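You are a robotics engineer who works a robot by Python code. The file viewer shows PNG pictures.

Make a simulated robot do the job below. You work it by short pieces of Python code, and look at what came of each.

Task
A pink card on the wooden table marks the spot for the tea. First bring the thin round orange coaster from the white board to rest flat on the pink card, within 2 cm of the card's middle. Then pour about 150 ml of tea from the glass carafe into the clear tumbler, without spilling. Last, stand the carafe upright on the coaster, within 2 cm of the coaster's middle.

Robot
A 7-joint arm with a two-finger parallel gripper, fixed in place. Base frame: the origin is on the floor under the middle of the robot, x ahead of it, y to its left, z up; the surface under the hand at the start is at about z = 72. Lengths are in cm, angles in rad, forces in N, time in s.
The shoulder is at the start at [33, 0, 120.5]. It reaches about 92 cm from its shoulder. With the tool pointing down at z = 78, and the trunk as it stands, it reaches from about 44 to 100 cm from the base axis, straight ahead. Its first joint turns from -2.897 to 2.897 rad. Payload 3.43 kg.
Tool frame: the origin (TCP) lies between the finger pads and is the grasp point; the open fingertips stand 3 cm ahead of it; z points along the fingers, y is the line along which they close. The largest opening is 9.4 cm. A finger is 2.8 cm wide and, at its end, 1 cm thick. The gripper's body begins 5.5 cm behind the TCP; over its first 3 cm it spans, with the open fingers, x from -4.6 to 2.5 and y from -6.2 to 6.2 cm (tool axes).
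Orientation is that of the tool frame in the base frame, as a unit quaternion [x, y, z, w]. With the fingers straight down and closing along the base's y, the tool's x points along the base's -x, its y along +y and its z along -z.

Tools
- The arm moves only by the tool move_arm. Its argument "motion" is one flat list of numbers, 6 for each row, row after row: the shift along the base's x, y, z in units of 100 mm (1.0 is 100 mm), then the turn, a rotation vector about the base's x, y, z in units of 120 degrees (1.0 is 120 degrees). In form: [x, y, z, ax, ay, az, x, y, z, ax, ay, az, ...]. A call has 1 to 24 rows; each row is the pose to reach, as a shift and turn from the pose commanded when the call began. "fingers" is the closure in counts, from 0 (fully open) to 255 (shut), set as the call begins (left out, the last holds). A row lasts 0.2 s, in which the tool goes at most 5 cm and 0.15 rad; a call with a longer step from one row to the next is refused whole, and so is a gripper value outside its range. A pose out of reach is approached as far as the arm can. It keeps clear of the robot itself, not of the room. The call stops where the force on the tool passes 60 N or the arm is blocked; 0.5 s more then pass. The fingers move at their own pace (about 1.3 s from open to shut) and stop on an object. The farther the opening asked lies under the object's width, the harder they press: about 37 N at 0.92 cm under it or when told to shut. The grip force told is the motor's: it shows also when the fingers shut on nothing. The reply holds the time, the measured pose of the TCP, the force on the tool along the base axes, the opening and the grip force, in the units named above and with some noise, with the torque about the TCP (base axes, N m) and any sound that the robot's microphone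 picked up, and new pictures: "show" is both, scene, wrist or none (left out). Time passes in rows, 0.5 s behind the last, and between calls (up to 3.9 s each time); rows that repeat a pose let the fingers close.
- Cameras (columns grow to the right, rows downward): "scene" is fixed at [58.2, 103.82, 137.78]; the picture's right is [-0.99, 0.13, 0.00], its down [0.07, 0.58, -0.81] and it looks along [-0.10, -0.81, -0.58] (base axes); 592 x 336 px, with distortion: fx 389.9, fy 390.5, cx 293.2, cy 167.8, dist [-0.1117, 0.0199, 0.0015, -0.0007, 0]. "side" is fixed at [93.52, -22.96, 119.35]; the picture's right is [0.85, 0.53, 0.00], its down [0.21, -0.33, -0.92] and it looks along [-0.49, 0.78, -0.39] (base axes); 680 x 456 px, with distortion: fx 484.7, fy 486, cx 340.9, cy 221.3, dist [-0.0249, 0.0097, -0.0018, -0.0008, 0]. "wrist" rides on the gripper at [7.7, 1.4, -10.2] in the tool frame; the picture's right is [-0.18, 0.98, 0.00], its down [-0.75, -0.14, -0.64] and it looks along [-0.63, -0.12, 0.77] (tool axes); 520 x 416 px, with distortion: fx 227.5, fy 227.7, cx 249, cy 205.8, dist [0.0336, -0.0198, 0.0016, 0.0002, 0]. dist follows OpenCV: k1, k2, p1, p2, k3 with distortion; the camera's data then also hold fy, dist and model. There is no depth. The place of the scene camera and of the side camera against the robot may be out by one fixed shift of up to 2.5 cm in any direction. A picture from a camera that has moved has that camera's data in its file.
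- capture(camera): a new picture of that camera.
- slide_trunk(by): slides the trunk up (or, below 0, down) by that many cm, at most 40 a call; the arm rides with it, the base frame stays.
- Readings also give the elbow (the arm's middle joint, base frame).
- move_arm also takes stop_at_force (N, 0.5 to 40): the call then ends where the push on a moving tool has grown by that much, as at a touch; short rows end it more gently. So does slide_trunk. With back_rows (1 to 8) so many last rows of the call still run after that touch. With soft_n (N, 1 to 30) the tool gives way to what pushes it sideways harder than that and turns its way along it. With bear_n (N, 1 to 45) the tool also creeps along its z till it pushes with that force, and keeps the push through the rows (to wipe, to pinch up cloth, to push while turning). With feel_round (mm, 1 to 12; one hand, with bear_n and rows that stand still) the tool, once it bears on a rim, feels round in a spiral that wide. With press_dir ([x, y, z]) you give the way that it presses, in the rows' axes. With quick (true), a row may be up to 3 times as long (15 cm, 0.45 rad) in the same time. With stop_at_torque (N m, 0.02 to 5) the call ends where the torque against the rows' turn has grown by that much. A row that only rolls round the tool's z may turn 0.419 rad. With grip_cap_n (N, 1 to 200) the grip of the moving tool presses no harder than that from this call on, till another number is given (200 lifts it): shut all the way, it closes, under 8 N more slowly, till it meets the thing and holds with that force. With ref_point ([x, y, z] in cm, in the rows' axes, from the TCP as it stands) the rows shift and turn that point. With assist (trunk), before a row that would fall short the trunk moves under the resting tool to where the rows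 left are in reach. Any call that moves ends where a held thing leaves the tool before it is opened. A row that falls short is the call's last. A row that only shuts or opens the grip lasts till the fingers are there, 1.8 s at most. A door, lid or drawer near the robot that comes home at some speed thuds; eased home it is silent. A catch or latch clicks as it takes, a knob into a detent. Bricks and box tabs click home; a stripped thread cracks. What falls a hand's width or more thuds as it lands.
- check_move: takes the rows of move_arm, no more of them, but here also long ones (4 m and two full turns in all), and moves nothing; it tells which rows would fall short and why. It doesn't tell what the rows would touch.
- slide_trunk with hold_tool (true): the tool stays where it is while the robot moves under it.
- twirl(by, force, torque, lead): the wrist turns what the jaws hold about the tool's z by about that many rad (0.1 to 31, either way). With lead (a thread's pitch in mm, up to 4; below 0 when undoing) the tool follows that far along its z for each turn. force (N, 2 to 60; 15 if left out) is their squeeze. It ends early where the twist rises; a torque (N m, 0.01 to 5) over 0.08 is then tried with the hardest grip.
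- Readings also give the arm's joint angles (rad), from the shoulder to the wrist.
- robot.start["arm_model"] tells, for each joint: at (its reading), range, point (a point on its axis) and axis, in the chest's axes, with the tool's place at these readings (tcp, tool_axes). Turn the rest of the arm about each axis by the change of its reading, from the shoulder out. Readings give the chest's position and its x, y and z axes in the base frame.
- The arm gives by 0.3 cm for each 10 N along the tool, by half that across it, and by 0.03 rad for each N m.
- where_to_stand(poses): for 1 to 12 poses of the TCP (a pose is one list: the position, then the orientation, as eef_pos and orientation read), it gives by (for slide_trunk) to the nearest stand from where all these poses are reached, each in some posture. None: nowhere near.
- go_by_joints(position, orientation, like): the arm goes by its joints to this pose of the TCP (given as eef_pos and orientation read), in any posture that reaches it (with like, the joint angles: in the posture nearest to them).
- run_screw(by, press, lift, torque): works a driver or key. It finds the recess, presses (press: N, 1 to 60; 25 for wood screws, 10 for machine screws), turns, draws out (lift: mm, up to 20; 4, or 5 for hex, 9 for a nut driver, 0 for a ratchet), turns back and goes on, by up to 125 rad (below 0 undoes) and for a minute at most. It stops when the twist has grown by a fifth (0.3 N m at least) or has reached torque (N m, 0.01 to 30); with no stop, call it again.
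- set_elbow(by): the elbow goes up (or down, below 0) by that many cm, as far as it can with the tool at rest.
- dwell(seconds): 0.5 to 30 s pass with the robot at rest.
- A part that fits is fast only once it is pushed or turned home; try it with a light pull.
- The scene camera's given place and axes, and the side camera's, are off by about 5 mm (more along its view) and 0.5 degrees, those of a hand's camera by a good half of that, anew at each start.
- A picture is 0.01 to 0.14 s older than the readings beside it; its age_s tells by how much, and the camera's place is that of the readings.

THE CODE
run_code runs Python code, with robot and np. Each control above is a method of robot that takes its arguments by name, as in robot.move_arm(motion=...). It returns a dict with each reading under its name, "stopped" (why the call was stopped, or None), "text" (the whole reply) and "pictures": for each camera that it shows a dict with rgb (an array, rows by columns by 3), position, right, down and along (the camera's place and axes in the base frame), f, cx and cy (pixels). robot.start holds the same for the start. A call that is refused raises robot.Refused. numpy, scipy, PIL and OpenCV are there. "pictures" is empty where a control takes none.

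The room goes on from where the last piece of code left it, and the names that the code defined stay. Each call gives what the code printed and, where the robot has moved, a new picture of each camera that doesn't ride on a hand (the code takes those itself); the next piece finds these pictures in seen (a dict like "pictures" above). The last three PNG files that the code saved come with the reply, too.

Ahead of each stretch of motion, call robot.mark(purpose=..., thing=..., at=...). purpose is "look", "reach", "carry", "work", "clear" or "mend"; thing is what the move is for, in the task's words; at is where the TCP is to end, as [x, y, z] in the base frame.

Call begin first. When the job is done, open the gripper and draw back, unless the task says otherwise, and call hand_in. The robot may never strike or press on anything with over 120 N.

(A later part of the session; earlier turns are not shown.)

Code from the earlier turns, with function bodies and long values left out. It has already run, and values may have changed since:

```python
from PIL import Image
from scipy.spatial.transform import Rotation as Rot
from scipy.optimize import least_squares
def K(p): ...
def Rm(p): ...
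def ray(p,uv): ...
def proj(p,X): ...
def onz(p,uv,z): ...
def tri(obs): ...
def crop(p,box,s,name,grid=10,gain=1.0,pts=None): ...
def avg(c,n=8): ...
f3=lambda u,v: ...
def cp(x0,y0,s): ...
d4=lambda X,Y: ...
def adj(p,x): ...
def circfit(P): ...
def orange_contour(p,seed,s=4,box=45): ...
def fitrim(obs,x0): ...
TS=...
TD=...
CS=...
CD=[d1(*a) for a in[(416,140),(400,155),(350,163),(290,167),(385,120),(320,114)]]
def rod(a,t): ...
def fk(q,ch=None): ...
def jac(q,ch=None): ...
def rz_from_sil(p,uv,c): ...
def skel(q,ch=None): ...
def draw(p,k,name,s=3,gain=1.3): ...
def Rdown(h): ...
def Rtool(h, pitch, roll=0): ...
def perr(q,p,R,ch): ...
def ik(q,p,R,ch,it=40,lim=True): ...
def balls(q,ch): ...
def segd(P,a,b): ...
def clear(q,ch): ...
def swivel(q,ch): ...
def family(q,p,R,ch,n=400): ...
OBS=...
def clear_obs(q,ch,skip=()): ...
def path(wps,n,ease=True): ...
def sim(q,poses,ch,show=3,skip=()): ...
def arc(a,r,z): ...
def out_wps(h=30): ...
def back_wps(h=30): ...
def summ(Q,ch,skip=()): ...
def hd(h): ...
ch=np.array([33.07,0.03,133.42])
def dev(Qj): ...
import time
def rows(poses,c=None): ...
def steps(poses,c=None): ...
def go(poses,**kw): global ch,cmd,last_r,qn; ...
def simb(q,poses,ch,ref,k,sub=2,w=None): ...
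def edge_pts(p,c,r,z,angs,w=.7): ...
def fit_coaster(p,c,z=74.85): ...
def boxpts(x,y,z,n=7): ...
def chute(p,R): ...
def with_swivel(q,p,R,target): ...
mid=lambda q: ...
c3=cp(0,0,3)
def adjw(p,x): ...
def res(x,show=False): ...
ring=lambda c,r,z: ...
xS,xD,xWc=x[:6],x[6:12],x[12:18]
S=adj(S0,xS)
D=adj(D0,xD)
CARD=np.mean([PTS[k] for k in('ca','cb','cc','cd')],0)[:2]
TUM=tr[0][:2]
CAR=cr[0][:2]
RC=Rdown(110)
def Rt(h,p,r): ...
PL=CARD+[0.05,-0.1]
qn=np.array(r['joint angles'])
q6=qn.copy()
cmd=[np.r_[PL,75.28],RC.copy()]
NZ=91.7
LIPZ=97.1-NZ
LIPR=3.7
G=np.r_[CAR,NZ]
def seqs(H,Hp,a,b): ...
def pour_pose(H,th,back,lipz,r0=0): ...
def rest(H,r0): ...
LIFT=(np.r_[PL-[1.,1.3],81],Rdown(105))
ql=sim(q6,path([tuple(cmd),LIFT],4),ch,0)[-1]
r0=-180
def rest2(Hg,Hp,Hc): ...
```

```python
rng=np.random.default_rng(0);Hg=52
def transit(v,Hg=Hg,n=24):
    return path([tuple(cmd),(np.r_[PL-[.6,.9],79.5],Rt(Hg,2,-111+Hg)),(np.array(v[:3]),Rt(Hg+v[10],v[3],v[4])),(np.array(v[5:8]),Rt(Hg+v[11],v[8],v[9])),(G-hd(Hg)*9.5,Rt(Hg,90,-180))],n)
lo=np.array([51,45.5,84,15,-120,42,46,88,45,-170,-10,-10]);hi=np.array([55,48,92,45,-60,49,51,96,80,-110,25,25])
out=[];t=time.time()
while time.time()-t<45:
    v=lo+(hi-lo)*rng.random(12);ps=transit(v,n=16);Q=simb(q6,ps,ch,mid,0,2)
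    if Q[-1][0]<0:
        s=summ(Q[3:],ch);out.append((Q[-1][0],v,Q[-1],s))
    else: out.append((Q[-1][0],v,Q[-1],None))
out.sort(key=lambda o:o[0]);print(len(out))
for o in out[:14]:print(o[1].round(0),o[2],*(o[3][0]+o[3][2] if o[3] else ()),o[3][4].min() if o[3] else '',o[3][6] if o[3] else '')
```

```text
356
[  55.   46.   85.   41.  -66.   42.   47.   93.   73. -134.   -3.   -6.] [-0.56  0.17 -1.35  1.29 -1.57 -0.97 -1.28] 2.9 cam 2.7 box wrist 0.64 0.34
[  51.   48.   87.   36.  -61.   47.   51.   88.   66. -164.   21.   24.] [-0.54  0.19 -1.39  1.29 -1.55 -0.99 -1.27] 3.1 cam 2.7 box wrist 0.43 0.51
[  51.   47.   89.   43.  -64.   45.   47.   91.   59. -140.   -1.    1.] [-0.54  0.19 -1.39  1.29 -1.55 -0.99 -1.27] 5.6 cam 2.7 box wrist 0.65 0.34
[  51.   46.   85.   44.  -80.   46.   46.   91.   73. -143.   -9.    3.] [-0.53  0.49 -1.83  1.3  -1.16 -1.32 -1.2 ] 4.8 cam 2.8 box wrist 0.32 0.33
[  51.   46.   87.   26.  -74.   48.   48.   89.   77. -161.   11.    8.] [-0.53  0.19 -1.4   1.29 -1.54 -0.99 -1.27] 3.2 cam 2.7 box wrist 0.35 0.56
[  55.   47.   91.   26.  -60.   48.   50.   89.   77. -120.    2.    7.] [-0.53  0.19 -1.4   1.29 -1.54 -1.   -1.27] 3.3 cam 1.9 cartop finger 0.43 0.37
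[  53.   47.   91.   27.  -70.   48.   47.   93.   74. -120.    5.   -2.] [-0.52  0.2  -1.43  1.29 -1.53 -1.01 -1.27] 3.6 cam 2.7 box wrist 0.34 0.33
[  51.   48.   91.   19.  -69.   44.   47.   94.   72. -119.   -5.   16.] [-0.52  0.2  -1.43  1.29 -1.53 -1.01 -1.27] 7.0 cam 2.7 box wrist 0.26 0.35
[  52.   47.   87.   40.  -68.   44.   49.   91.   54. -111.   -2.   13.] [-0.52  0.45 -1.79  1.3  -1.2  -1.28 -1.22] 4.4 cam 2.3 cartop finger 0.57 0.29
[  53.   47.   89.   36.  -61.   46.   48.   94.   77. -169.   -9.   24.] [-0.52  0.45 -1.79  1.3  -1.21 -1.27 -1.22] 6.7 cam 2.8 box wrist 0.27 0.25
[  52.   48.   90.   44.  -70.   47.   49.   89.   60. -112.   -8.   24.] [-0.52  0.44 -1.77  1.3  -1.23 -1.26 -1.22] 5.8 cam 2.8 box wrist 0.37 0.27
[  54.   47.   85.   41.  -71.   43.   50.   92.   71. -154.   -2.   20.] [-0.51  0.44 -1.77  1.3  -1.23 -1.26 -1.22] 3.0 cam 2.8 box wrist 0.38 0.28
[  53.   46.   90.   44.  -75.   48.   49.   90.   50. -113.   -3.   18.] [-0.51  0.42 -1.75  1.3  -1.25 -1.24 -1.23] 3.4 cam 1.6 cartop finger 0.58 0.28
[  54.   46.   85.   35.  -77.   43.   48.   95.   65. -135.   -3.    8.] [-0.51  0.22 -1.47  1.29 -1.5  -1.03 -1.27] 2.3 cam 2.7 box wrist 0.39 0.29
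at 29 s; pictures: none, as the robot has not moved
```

```python
Hg=52;PRE=(G-hd(Hg)*10,Rt(Hg,90,-180))
qpre,e=ik(np.array([-1.15,.06,-.58,1.3,-1.72,-.85,-1.27]),*PRE,ch,100);print(qpre,e)
for M in [(np.array([49,45.5,88.5]),Rt(Hg,35,-105)),(np.array([47,46,90]),Rt(Hg,48,-125)),(np.array([45,47.5,91]),Rt(Hg,60,-145))]:
    ps=path([tuple(cmd),(np.r_[PL-[.6,.9],79.5],Rt(Hg,2,-111+Hg)),(np.array([53.5,46.7,85]),Rt(Hg,18,-78)),M],16)
    Q=sim(q6,ps,ch,0);qm=Q[-1];print(M[0],steps(ps),qm,*summ(Q,ch)[0],*summ(Q[4:],ch)[2])
    Qj=[qm+(qpre-qm)*s for s in np.linspace(0,1,21)];sj=summ(Qj,ch);print('   joint',*sj[0],*sj[2],*dev(Qj),[fk(q,ch)[0].round(0) for q in Qj[::5]])
```

```text
[-1.15  0.05 -0.58  1.3  -1.75 -0.84 -1.26] 2.1953132358439258e-07
[49.  45.5 88.5] (np.float64(1.89), 0.084) [ 0.63 -0.1  -2.06  1.85 -0.37 -1.35 -1.35] 2.9 cam 4.7 cartop wrist
   joint 5.6 cam 1.1 cartop finger 2.4 87.4 19.0 [array([49., 46., 89.]), array([51., 45., 87.]), array([51., 46., 89.]), array([47., 50., 91.]), array([40., 54., 92.])]
[47 46 90] (np.float64(2.21), 0.114) [ 0.54  0.12 -2.23  1.87 -0.51 -1.21 -1.33] 2.9 cam 5.4 cartop finger
   joint 8.4 cam -0.2 cartop finger 5.5 90.0 17.0 [array([47., 46., 90.]), array([49., 48., 92.]), array([48., 51., 94.]), array([45., 53., 94.]), array([40., 54., 92.])]
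[45.  47.5 91. ] (np.float64(2.54), 0.143) [ 0.52  0.16 -2.31  1.79 -0.77 -1.07 -1.44] 2.9 cam 4.1 cartop finger
   joint 12.5 cam 0.1 cartop finger 5.2 91.0 14.0 [array([45., 47., 91.]), array([46., 50., 94.]), array([46., 52., 95.]), array([43., 53., 94.]), array([40., 54., 92.])]
at 29 s; pictures: none, as the robot has not moved
```

```python
PRE=(G-hd(Hg)*11,Rt(Hg,90,-180))
qpre,e=ik(np.array([-1.15,.03,-.58,1.3,-1.72,-.85,-1.27]),*PRE,ch,100);print(qpre,e)
for M in [(np.array([43,46.5,90]),Rt(Hg,58,-145)),(np.array([41.5,48.5,91]),Rt(Hg,68,-158)),(np.array([40,50.5,91.5]),Rt(Hg,78,-170))]:
    ps=path([tuple(cmd),(np.r_[PL-[.7,.8],79.5],Rt(Hg,2,-111+Hg)),(np.array([52.3,46.5,85]),Rt(Hg,18,-78)),(np.array([47.5,45.8,88.5]),Rt(Hg,38,-110)),M],20)
    Q=sim(q6,ps,ch,0);qm=Q[-1];print(M[0],steps(ps),qm,*summ(Q,ch)[0],*summ(Q[4:],ch)[2],summ(Q,ch)[4])
    Qj=[qm+(qpre-qm)*s for s in np.linspace(0,1,21)];sj=summ(Qj,ch);print('   joint',*sj[0],*sj[2],min(clear_obs(q,ch,('box',)) for q in Qj),*dev(Qj),[fk(q,ch)[0].round(0) for q in Qj[::5]])
```

```text
[-1.15  0.03 -0.58  1.32 -1.76 -0.84 -1.27] 4.069884979519327e-07
[43.  46.5 90. ] (np.float64(2.11), 0.114) [ 0.37  0.22 -2.27  1.8  -0.74 -1.17 -1.34] 3.3 cam 4.5 box finger [1.35 0.42 0.29 0.71 2.12 0.53 1.66]
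   joint 13.9 cam 1.1 cartop finger (np.float64(1.1), 'cartop', 'finger') 6.3 90.0 16.0 [array([43., 46., 90.]), array([45., 50., 94.]), array([44., 53., 96.]), array([42., 53., 95.]), array([39., 53., 92.])]
[41.5 48.5 91. ] (np.float64(2.4), 0.13) [ 0.31  0.18 -2.23  1.68 -0.98 -1.06 -1.41] 3.4 cam 4.5 box finger [1.35 0.42 0.33 0.71 1.88 0.53 1.59]
   joint 17.0 finger 2.7 cartop finger (np.float64(2.7), 'cartop', 'finger') 4.5 91.0 11.0 [array([41., 48., 91.]), array([42., 51., 94.]), array([42., 53., 95.]), array([41., 53., 95.]), array([39., 53., 92.])]
[40.  50.5 91.5] (np.float64(2.66), 0.145) [ 0.3   0.1  -2.16  1.53 -1.3  -0.94 -1.43] 3.3 cam 4.5 box finger [1.35 0.42 0.35 0.72 1.56 0.53 1.57]
   joint 19.1 finger 3.2 box wrist (np.float64(4.5), 'cartop', 'finger') 2.0 91.5 5.0 [array([40., 50., 92.]), array([40., 52., 93.]), array([40., 53., 93.]), array([40., 53., 93.]), array([39., 53., 92.])]
at 29 s; pictures: none, as the robot has not moved
```

```python
robot.mark(purpose='clear',thing='orange coaster',at=[56.7,48.1,79.5])
r=go([(np.r_[PL,75.37],RC)]*2,fingers=0)
assert r['opening']>8
M=(np.array([40,50.5,91.5]),Rt(Hg,78,-170))
ps=path([tuple(cmd),(np.r_[PL-[.7,.8],79.5],Rt(Hg,2,-111+Hg)),(np.array([52.3,46.5,85]),Rt(Hg,18,-78)),(np.array([47.5,45.8,88.5]),Rt(Hg,38,-110)),M],22)
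print(steps(ps));Q=sim(qn,ps,ch,0);print(Q[-1],*summ(Q,ch)[:3])
t=robot.check_move(motion=rows(ps))['text'];print(t);assert 'every row' in t
robot.mark(purpose='reach',thing='glass carafe',at=[46.0,61.6,91.7])
r=go(ps)
W8=adjw(avg('wrist',6),xWc);crop(W8,(0,0,520,330),3,'a.png',grid=20,gain=1.3)
```

```text
time_s: 30.4 | eef_pos: [57.3, 49.01, 75.38] | orientation: [0.818, -0.575, -0.002, -0.002] | contact_force: [0.1, 0.3, -0.3] | wrist_torque: [-0.02, 0.01, 0.01] | opening: 9.4 | finger_force: 0.0 | joint angles: [1.545, -0.742, -2.142, 0.785, -0.627, -1.3, -0.984] | elbow: [35.63, 26.52, 107.62] | joints allow a turn about the tool's z of: [4.014, -2.094] |  chest [33.01, 0.03, 133.49]
["joints allow a turn about the tool's z of: [4.014, -2.094]"]
err [-0.05  0.07  0.01] [ 0.32  0.06 -0.21] swivel 127 4.9 cam 23.7 27.1
(np.float64(2.37), 0.132)
[ 0.3   0.1  -2.16  1.53 -1.3  -0.94 -1.43] (np.float64(3.4), 'cam') 18.7 (np.float64(1.8), 'cartop', 'wrist')
every row is in reach
time_s: 35.2 | eef_pos: [40.06, 50.56, 91.54] | orientation: [0.724, 0.279, 0.54, -0.325] | contact_force: [0.0, 0.8, -1.0] | wrist_torque: [0.0, 0.03, -0.02] | opening: 9.4 | finger_force: 0.1 | joint angles: [0.229, 0.106, -2.101, 1.522, -1.299, -0.949, -1.417] | elbow: [35.89, 2.71, 96.29] | joints allow a turn about the tool's z of: [4.363, -1.571] |  chest [33.0, 0.02, 133.49]
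["joints allow a turn about the tool's z of: [4.363, -1.571]"]
err [0.06 0.06 0.04] [ 0.12 -0.13  0.12] swivel -172 19.1 finger 31.2 27.1
at 35 s; pictures: scene, side, a.png
```

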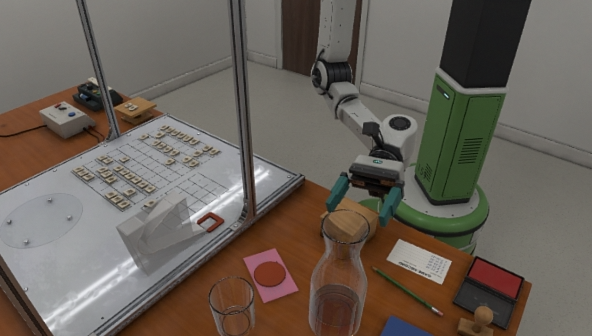

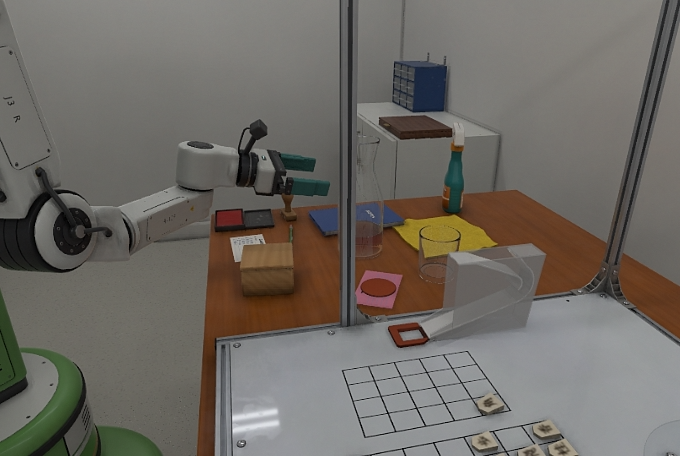

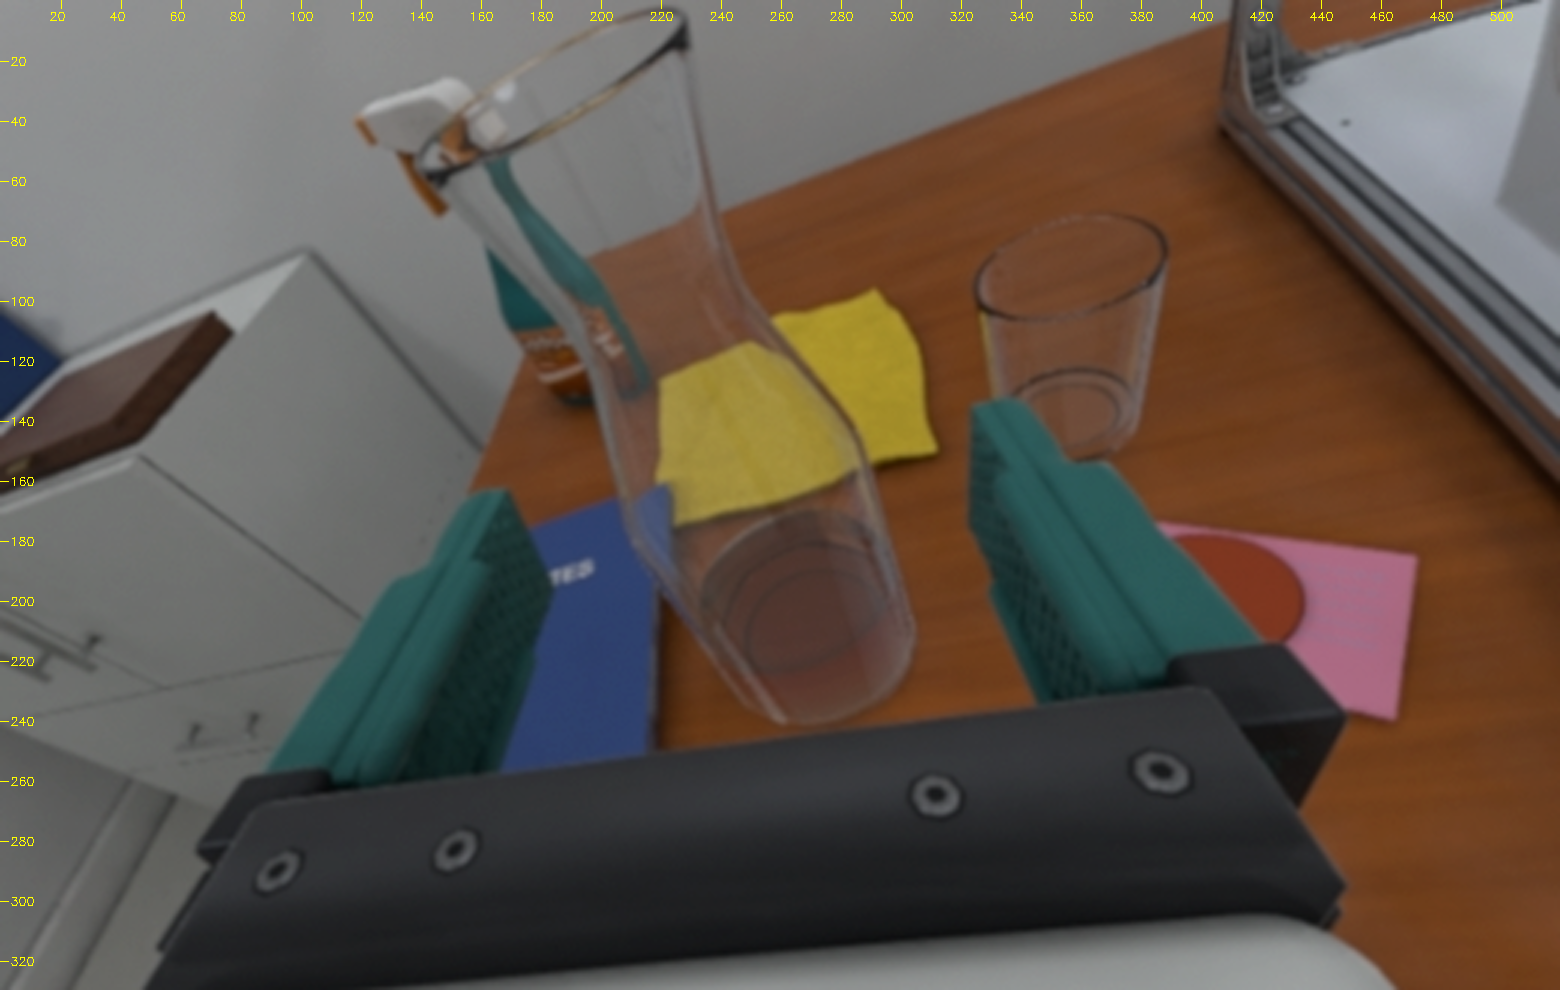

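```python
q7=qn.copy()
W8=adjw(avg('wrist',20),xWc);Sv8=adj(avg('scene',20),xS);Dv8=adj(avg('side',20),xD)
CW=[c3(*a) for a in[(432,176),(490,162),(560,130),(630,80),(680,38),(672,8),(620,22),(560,52),(460,112),(424,160)]]
TW=[c3(*a) for a in[(978,292),(992,262),(1040,228),(1100,214),(1150,224),(1166,250),(1150,280),(1100,306),(1040,318),(995,314)]]
tr=fitrim([(S,TS),(D,TD),(W8,TW)],[65,60,81,3.9]);cr=fitrim([(S,CS),(D,CD),(W8,CW)],[46,62,97,3.6]);print(tr,cr)
crop(W8,(130,0,320,250),5,'a.png',grid=10,gain=1.5,pts=proj(W8,ring(cr[0],cr[0][3],cr[0][2])))
crop(W8,(315,60,400,160),10,'b.png',grid=10,gain=1.6)
crop(Dv8,(410,215,470,290),14,'c.png',grid=10,gain=1.5)
```

```text
(array([64.59, 60.25, 80.97,  3.89]), np.float64(0.72646448578152)) (array([45.85, 61.47, 96.77,  3.67]), np.float64(0.7570221101871009))
Traceback (most recent call last):
  File "code39", line 7, in <module>
    crop(W8,(130,0,320,250),5,'a.png',grid=10,gain=1.5,pts=proj(W8,ring(cr[0],cr[0][3],cr[0][2])))
                                                                   ~~~~^^^^^^^^^^^^^^^^^^^^^^^^^
  File "code29", line 42, in <lambda>
    t=np.linspace(0,6.28,40);ring=lambda c,r,z:np.c_[c[0]+r*np.cos(t),c[1]+r*np.sin(t),np.full_like(t,z)]
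                                                            ~~~~~~^^^
TypeError: ufunc 'cos' not supported for the input types, and the inputs could not be safely coerced to any supported types according to the casting rule ''safe''
at 35 s; pictures: none, as the robot has not moved
```

```python
def ring(c,r,z,n=40):
    a=np.linspace(0,2*np.pi,n,endpoint=False);return np.c_[c[0]+r*np.cos(a),c[1]+r*np.sin(a),np.full(n,z)]
crop(W8,(130,0,320,250),5,'a.png',grid=10,gain=1.5,pts=proj(W8,ring(cr[0],cr[0][3],cr[0][2])))
crop(W8,(315,60,400,160),10,'b.png',grid=10,gain=1.6)
crop(Dv8,(410,215,470,290),14,'c.png',grid=10,gain=1.5)
```

```text
at 35 s; pictures: a.png, b.png, c.png
```

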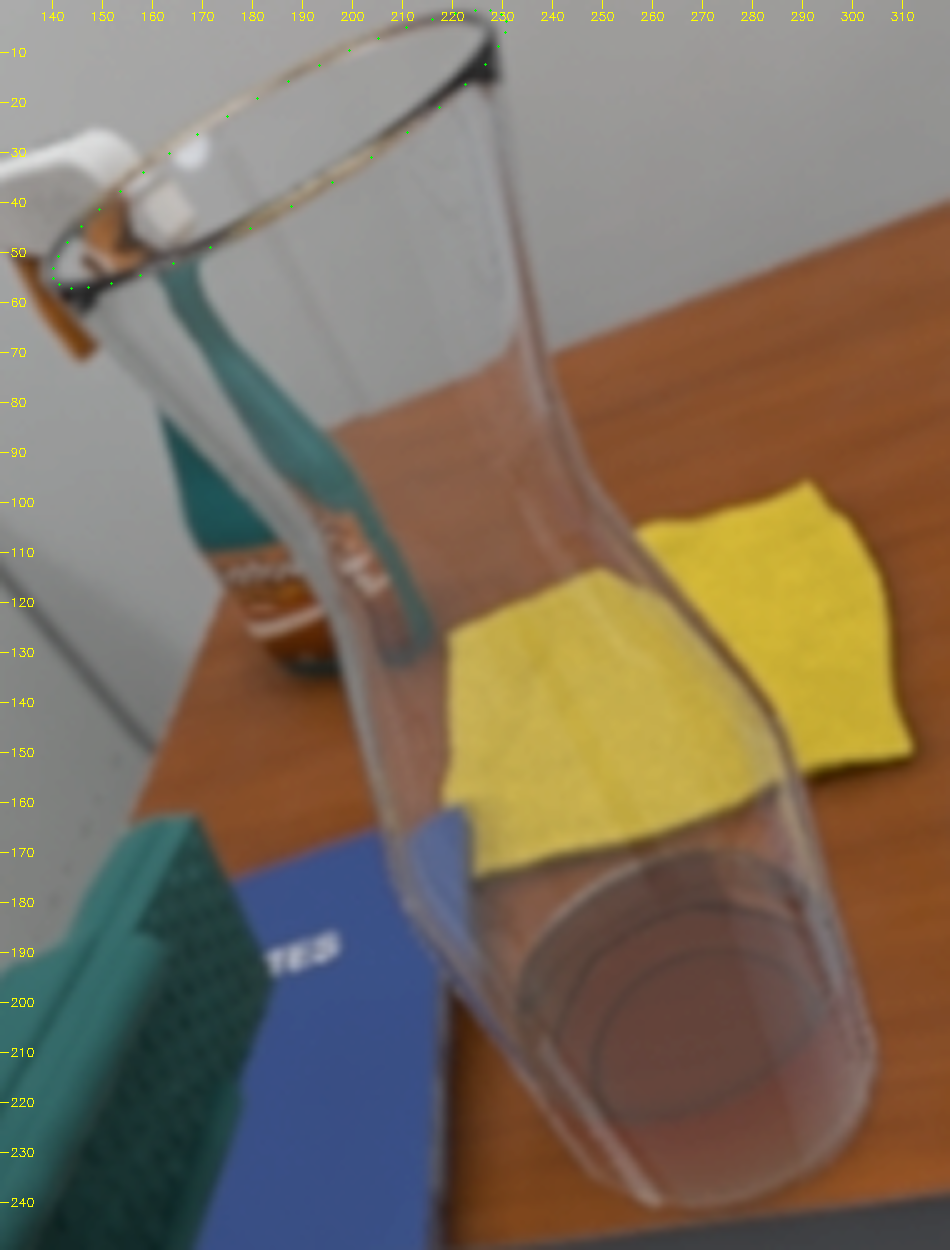

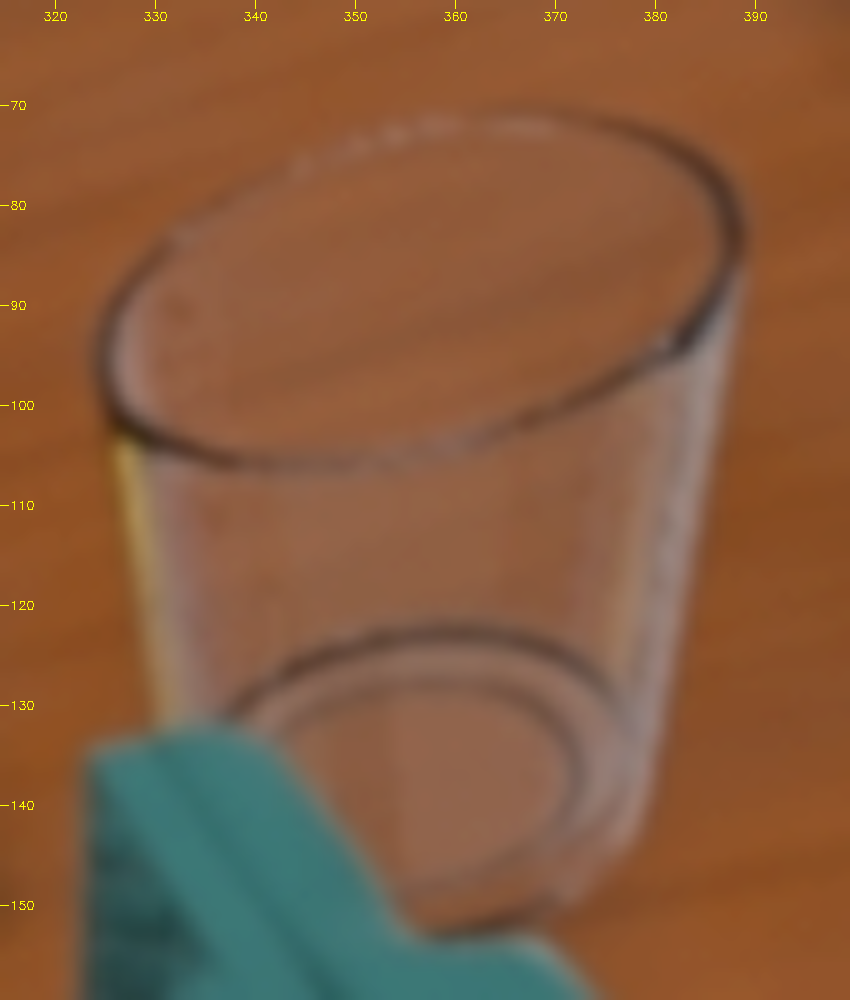

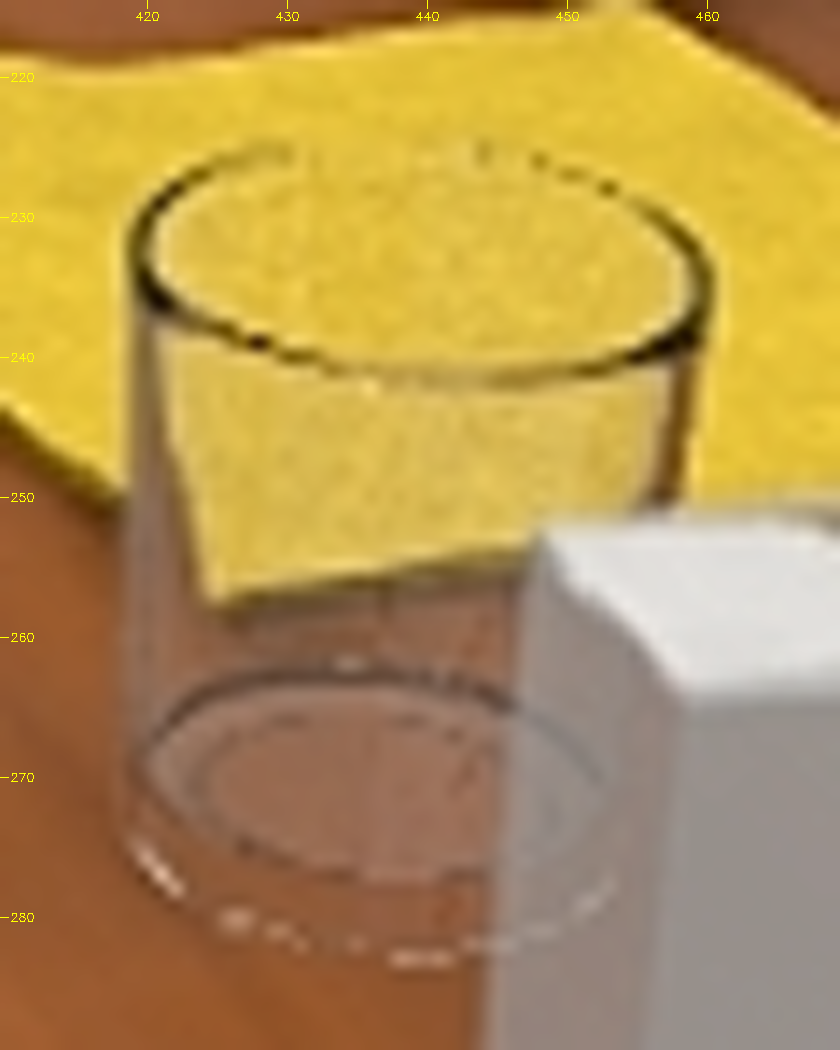

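```python
wa=cp(130,0,5);wb=cp(315,60,10);dc=cp(410,215,14)
L=[(75,315),(160,410),(230,480),(290,545),(320,595),(345,680),(370,775),(390,870),(420,935),(470,1010),(520,1075)]
Rr=[(499,70),(512,160),(530,260),(552,370),(575,440),(600,485),(640,540),(700,620),(770,705),(800,770),(830,870),(860,980)]
print('wrist-only rim',fitrim([(W8,CW)],[46,62,97,3.6]),fitrim([(W8,TW)],[64.6,60,81,3.9]))
cc=np.array([45.9,61.55])
print('L',[tuple(np.round(rz_from_sil(W8,wa(*a),cc),2).tolist()) for a in L]);print('R',[tuple(np.round(rz_from_sil(W8,wa(*a),cc),2).tolist()) for a in Rr])
def fit_rz(obs,c,x0):
    def r(x):
        C=ring(c,x[0],x[1],1440);o=[]
        for p,pts in obs:
            U=proj(p,C);T=np.gradient(U,axis=0);N=np.c_[T[:,1],-T[:,0]];N/=np.linalg.norm(N,axis=1)[:,None]
            for u in pts:
                i=np.argmin(((U-u)**2).sum(1));o.append((u-U[i])@N[i])
        return o
    s=least_squares(r,x0,diff_step=1e-4);return s.x,np.std(s.fun).round(2)
cD=np.array([45.99,61.64]);tD=np.array([64.68,60.23]);da=cp(330,125,10)
print('tea level side',fit_rz([(D,[da(*a) for a in[(270,960),(350,958),(440,975),(505,1030),(450,1100),(380,1118),(290,1124)]])],cD,[4.6,76.7]))
print('tea level wrist',fit_rz([(W8,[wa(*a) for a in[(518,990),(570,900),(690,852),(770,865),(600,1110),(680,1122),(760,1095)]])],cc,[4.6,76.7]))
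print('tea bottom side',fit_rz([(D,[da(*a) for a in[(270,1320),(380,1315),(470,1285),(515,1240)]])],cD,[4.6,73]))
print('tumbler floor side',fit_rz([(D,[dc(*a) for a in[(140,760),(200,695),(330,673),(450,685),(590,760),(240,848),(400,880),(480,877)]])],tD,[3.4,73]))
print('tumbler foot side',fit_rz([(D,[dc(*a) for a in[(140,855),(235,920),(420,960),(600,895)]])],tD,[3.6,72.2]))
print('tumbler floor wrist',fit_rz([(W8,[wb(*a) for a in[(230,715),(320,655),(450,633),(560,660),(620,720)]])],tr[0][:2],[3.4,73]))
print('tumbler wall',[tuple(np.round(rz_from_sil(D,dc(*a),tD),2).tolist()) for a in[(128,260),(124,500),(118,700),(115,800),(714,290),(692,450)]])
print('tumbler wall w',[tuple(np.round(rz_from_sil(W8,wb(*a),tr[0][:2]),2).tolist()) for a in[(110,440),(135,600),(156,715),(742,280),(700,520),(655,780)]])
print('coaster',onz(Sv8,(270,274),72.4))
```

```text
wrist-only rim (array([41.41, 52.1 , 98.49,  1.86]), np.float64(0.623662561595887)) (array([42.44, 46.01, 96.39,  0.78]), np.float64(0.5252540528042541))
L [(3.73, 96.3), (3.44, 94.72), (3.1, 93.34), (2.83, 91.95), (2.84, 90.94), (3.3, 89.33), (3.92, 87.38), (4.72, 85.28), (5.03, 83.38), (5.14, 80.54), (5.1, 77.48)]
R [(3.36, 96.31), (3.12, 95.28), (2.87, 94.0), (2.59, 92.39), (2.54, 91.18), (2.67, 90.26), (3.02, 89.0), (3.61, 86.97), (4.46, 84.5), (4.69, 82.54), (4.72, 79.13), (4.67, 74.54)]
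tea level side (array([ 4.53, 77.35]), np.float64(0.26))
tea level wrist (array([ 4.7 , 76.96]), np.float64(1.23))
tea bottom side (array([ 4.76, 72.82]), np.float64(0.12))
tumbler floor side (array([ 3.24, 73.07]), np.float64(0.24))
tumbler foot side (array([ 3.43, 72.01]), np.float64(0.18))
tumbler floor wrist (array([ 3.01, 72.84]), np.float64(0.53))
tumbler wall [(4.0, 80.82), (3.83, 77.1), (3.71, 73.91), (3.66, 72.29), (4.02, 81.14), (3.95, 78.69)]
tumbler wall w [(4.02, 79.68), (3.89, 76.87), (3.75, 74.61), (3.91, 80.29), (3.74, 76.72), (3.52, 72.04)]
coaster [57.19 49.44 72.4 ]
at 35 s; pictures: none, as the robot has not moved
```

```python
CAR=np.array([45.85,61.6]);TUM=np.array([64.62,60.24]);NZ=91.6;LIPZ=96.95-NZ;G=np.r_[CAR,NZ]
OBS['carafe']=(CAR,5,86);OBS['cartop']=(CAR,3.8,97)
PRE=(G-hd(Hg)*10.3,Rt(Hg,90,-180))
qpre,e=ik(np.array([-1.15,.03,-.58,1.3,-1.72,-.85,-1.27]),*PRE,ch,100)
Qj=[q7+(qpre-q7)*s for s in np.linspace(0,1,21)];print(qpre,min(clear_obs(q,ch,('box',)) for q in Qj),summ(Qj,ch)[2],dev(Qj))
r=robot.go_by_joints(position=[float(v) for v in PRE[0]],orientation=[float(v) for v in Rot.from_matrix(PRE[1]).as_quat()],like=[float(v) for v in qpre]);print(r['text'])
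qn=np.array(r['joint angles']);cmd=[PRE[0].copy(),PRE[1].copy()]
W9=adjw(avg('wrist',10),xWc)
prof=[(3.75,96.9),(3.1,94.3),(2.65,92.3),(2.62,90.9),(3.15,89.2),(4.55,85),(4.9,83),(4.9,77),(4.9,72.8)]
def sil(p,c,prof):
    d=c-p['position'][:2];n=np.array([-d[1],d[0]])/np.linalg.norm(d);L=np.linalg.norm(d)
    return np.array([[*(c+s*n*r_*np.sqrt(1-(r_/L)**2)-d/L*r_*r_/L),z] for r_,z in prof for s in(1,-1)])
crop(W9,(100,0,440,270),4,'a.png',grid=20,gain=1.4,pts=proj(W9,np.vstack([sil(W9,CAR,prof),ring(CAR,3.65,96.9)])))
```

```text
[-1.15  0.05 -0.58  1.3  -1.75 -0.84 -1.26] (np.float64(4.0), 'cartop', 'finger') (np.float64(2.9), 'box', 'wrist') (np.float64(1.9), np.float64(91.4), np.float64(5.0))
time_s: 38.8
eef_pos: [39.56, 53.49, 91.53]
orientation: [0.635, 0.31, 0.636, -0.311]
contact_force: [-0.1, 0.9, -0.5]
wrist_torque: [0.01, 0.03, 0.01]
opening: 9.4
finger_force: 0.1
joint angles: [-1.028, 0.054, -0.716, 1.297, -1.747, -0.855, -1.257]
elbow: [33.45, 5.3, 96.51]
trunk travel left (down, up): [-53.0, 8.0]
chest position: [33.0, 0.02, 133.45]
chest axes: [[1.0, 0.0, -0.0001], [0.0, 1.0, -0.0001], [0.0001, 0.0001, 1.0]]
at 39 s; pictures: scene, side, a.png
```

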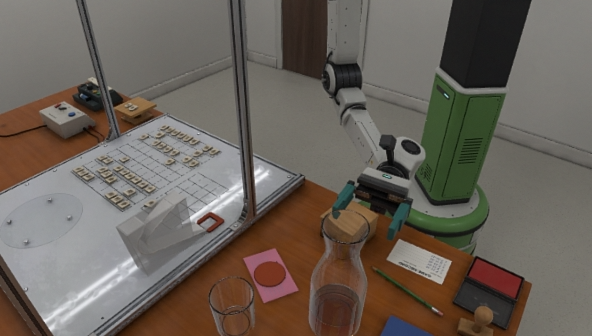

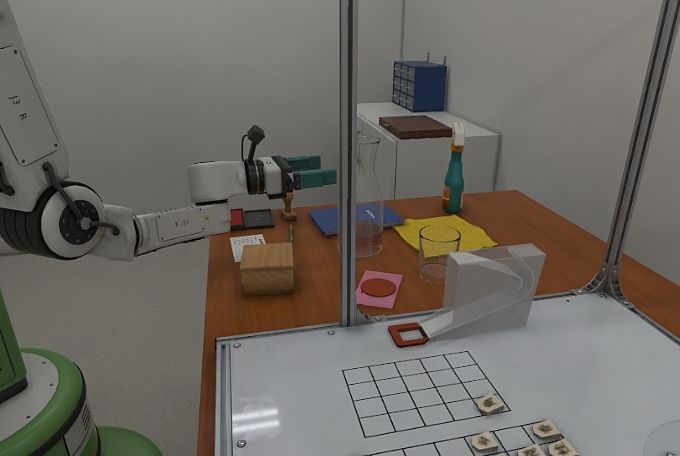

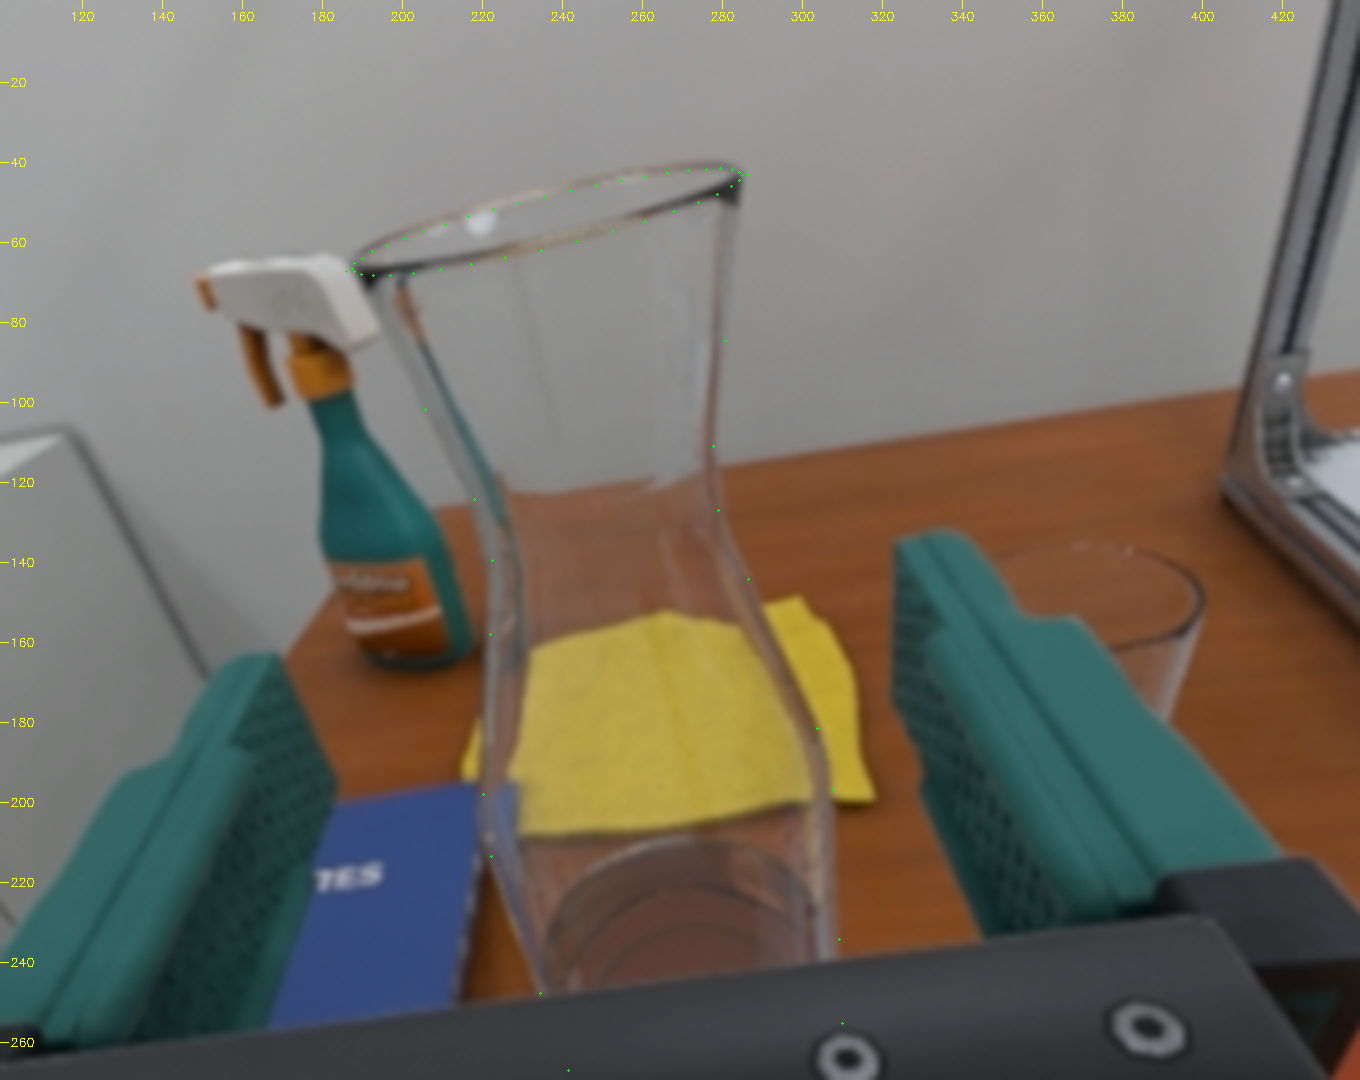

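```python
RG=Rt(Hg,90,-180)
ps=path([tuple(cmd),(G,RG)],8);Q=sim(qn,ps,ch,4,('carafe','cartop'))
r=go(ps,fingers=25)
W10=adjw(avg('wrist',10),xWc)
crop(W10,(100,0,440,270),4,'a.png',grid=20,gain=1.4,pts=proj(W10,np.vstack([sil(W10,CAR,prof),ring(CAR,3.65,96.9)])))
```

```text
[42.7 57.5 91.6] [-1.04  0.18 -0.71  1.18 -1.69 -0.84 -1.22] -170 20.3 body 33.1 27.1 2.2 box wrist 
  [45.8 61.6 91.6] [-1.07  0.31 -0.7   1.02 -1.66 -0.82 -1.15] -163 17.6 fore 30.4 27.1 2.4 box wrist 
time_s: 41.0 | eef_pos: [45.75, 61.63, 91.72] | orientation: [0.638, 0.309, 0.633, -0.309] | contact_force: [0.0, 0.4, 0.0] | wrist_torque: [0.01, 0.01, 0.01] | opening: 8.48 | finger_force: 0.0 | joint angles: [-1.138, 0.298, -0.586, 1.019, -1.698, -0.794, -1.152] | elbow: [36.98, 13.58, 98.91] | joints allow a turn about the tool's z of: [4.014, -1.745] |  chest [33.0, 0.03, 133.49]
["joints allow a turn about the tool's z of: [4.014, -1.745]"]
err [-0.1   0.03  0.12] [-0.18  0.36 -0.14] swivel -166 18.2 fore 31.1 27.1
at 41 s; pictures: scene, side, a.png
```

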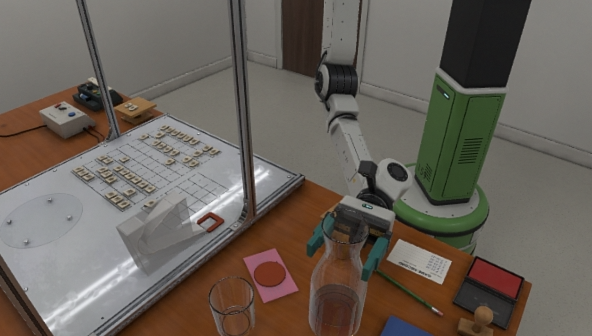

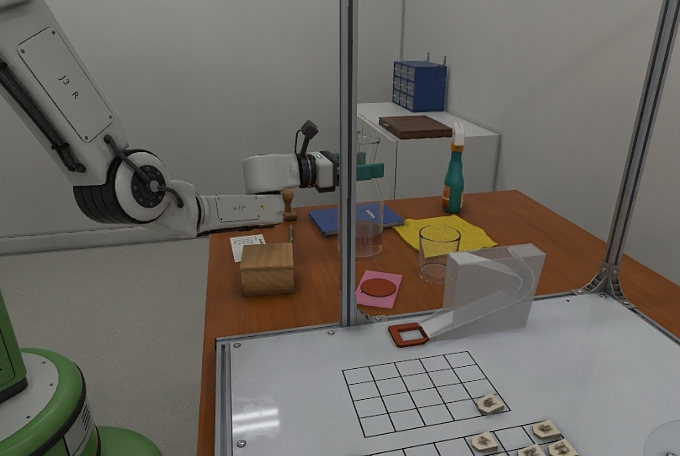

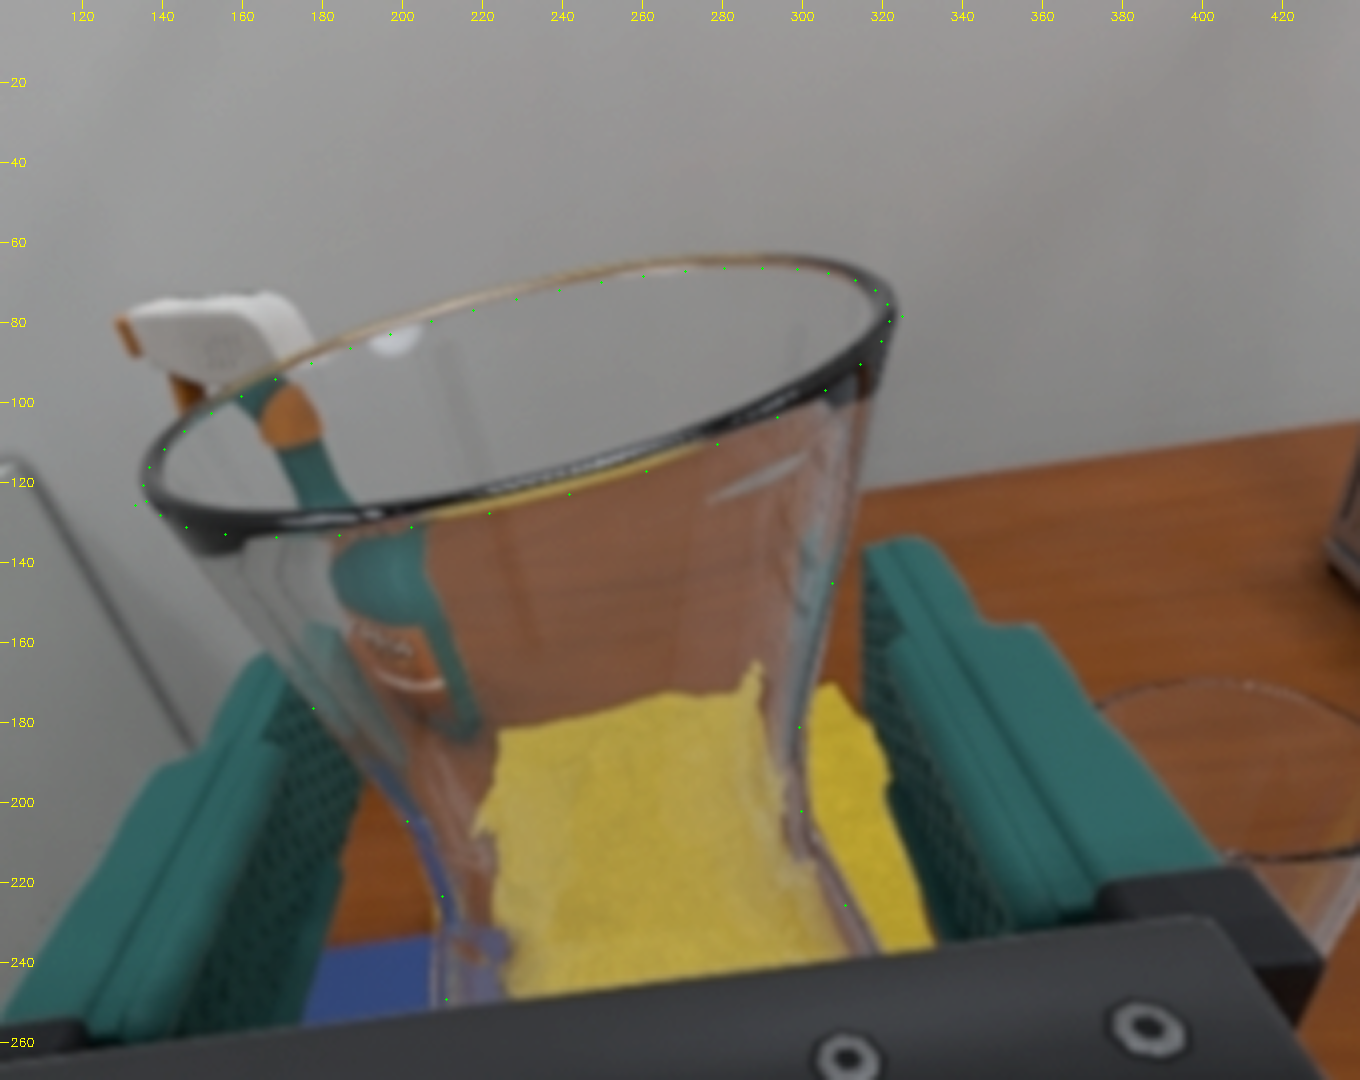

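```python
r=go([tuple(cmd)],fingers=255,grip_cap_n=200)
assert 4.5<r['opening']<5.8 and r['finger_force']>25
Wg=adjw(avg('wrist',8),xWc);rg=r
robot.mark(purpose='carry',thing='glass carafe',at=[58.6,65.0,86.5])
UP=(G+[.3,.4,2.5],RG)
r=go(path([tuple(cmd),UP],5)+[UP]*4)
Wl=adjw(avg('wrist',8),xWc);rl=r
crop(Wg,(100,30,400,270),3,'c1.png',grid=20,gain=1.4);crop(Wl,(100,30,400,270),3,'c2.png',grid=20,gain=1.4)
Image.fromarray(np.hstack([np.array(Image.open('c1.png')),np.array(Image.open('c2.png'))])).save('a.png')
import os;os.remove('c1.png');os.remove('c2.png')
```

```text
time_s: 42.5 | eef_pos: [45.8, 61.47, 91.52] | orientation: [0.635, 0.31, 0.636, -0.309] | contact_force: [2.0, -2.3, 2.5] | mean force: [0.85, -0.52, 1.07] | wrist_torque: [-0.04, -0.07, -0.02] | opening: 6.04 | finger_force: 37.1 | joint angles: [-1.129, 0.298, -0.59, 1.019, -1.709, -0.789, -1.147] | elbow: [37.39, 13.62, 99.06] | joints allow a turn about the tool's z of: [4.014, -1.745] |  chest [33.01, 0.02, 133.49]
['mean force: [0.85, -0.52, 1.07]', "joints allow a turn about the tool's z of: [4.014, -1.745]"]
err [-0.05 -0.13 -0.08] [-0.04 -0.11 -0.07] swivel -166 18.0 fore 31.1 27.1
Traceback (most recent call last):
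  File "code44", line 3, in <module>
    assert 4.5<r['opening']<5.8 and r['finger_force']>25
           ^^^^^^^^^^^^^^^^^^^^^^^^^^^^^^^^^^^^^^^^^^^^^
AssertionError
at 43 s; pictures: scene, side
```

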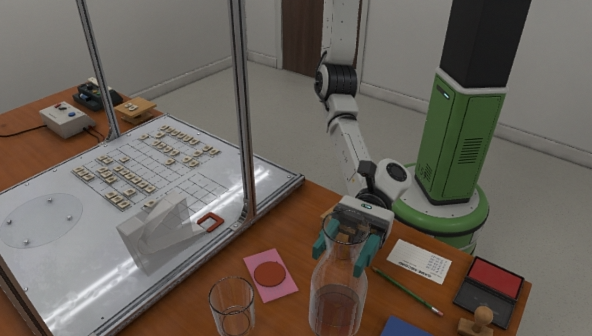

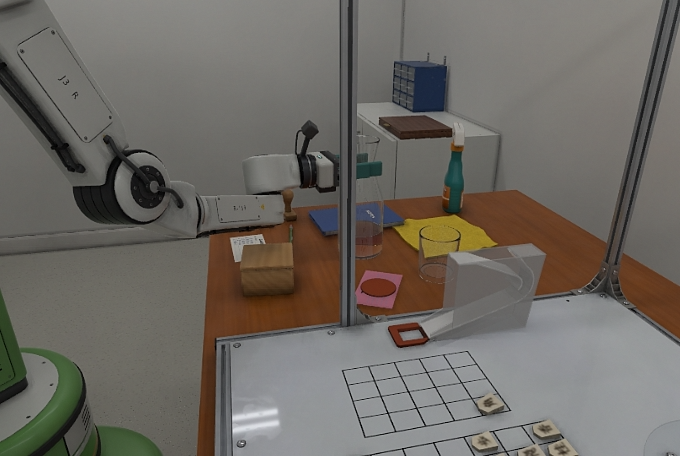

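```python
rg=r
Wg=adjw(avg('wrist',12),xWc);Sg=adj(avg('scene',12),xS);Dg=adj(avg('side',12),xD)
crop(Wg,(100,30,400,270),5,'a.png',grid=20,gain=1.5,pts=proj(Wg,np.vstack([sil(Wg,CAR,prof),ring(CAR,3.65,97.05)])))
crop(Sg,(295,190,400,336),8,'b.png',gain=1.6,pts=proj(Sg,ring(np.array([45.99,61.64]),3.63,96.98)))
crop(Dg,(325,125,400,265),8,'c.png',gain=1.6)
```

```text
at 43 s; pictures: a.png, b.png, c.png
```

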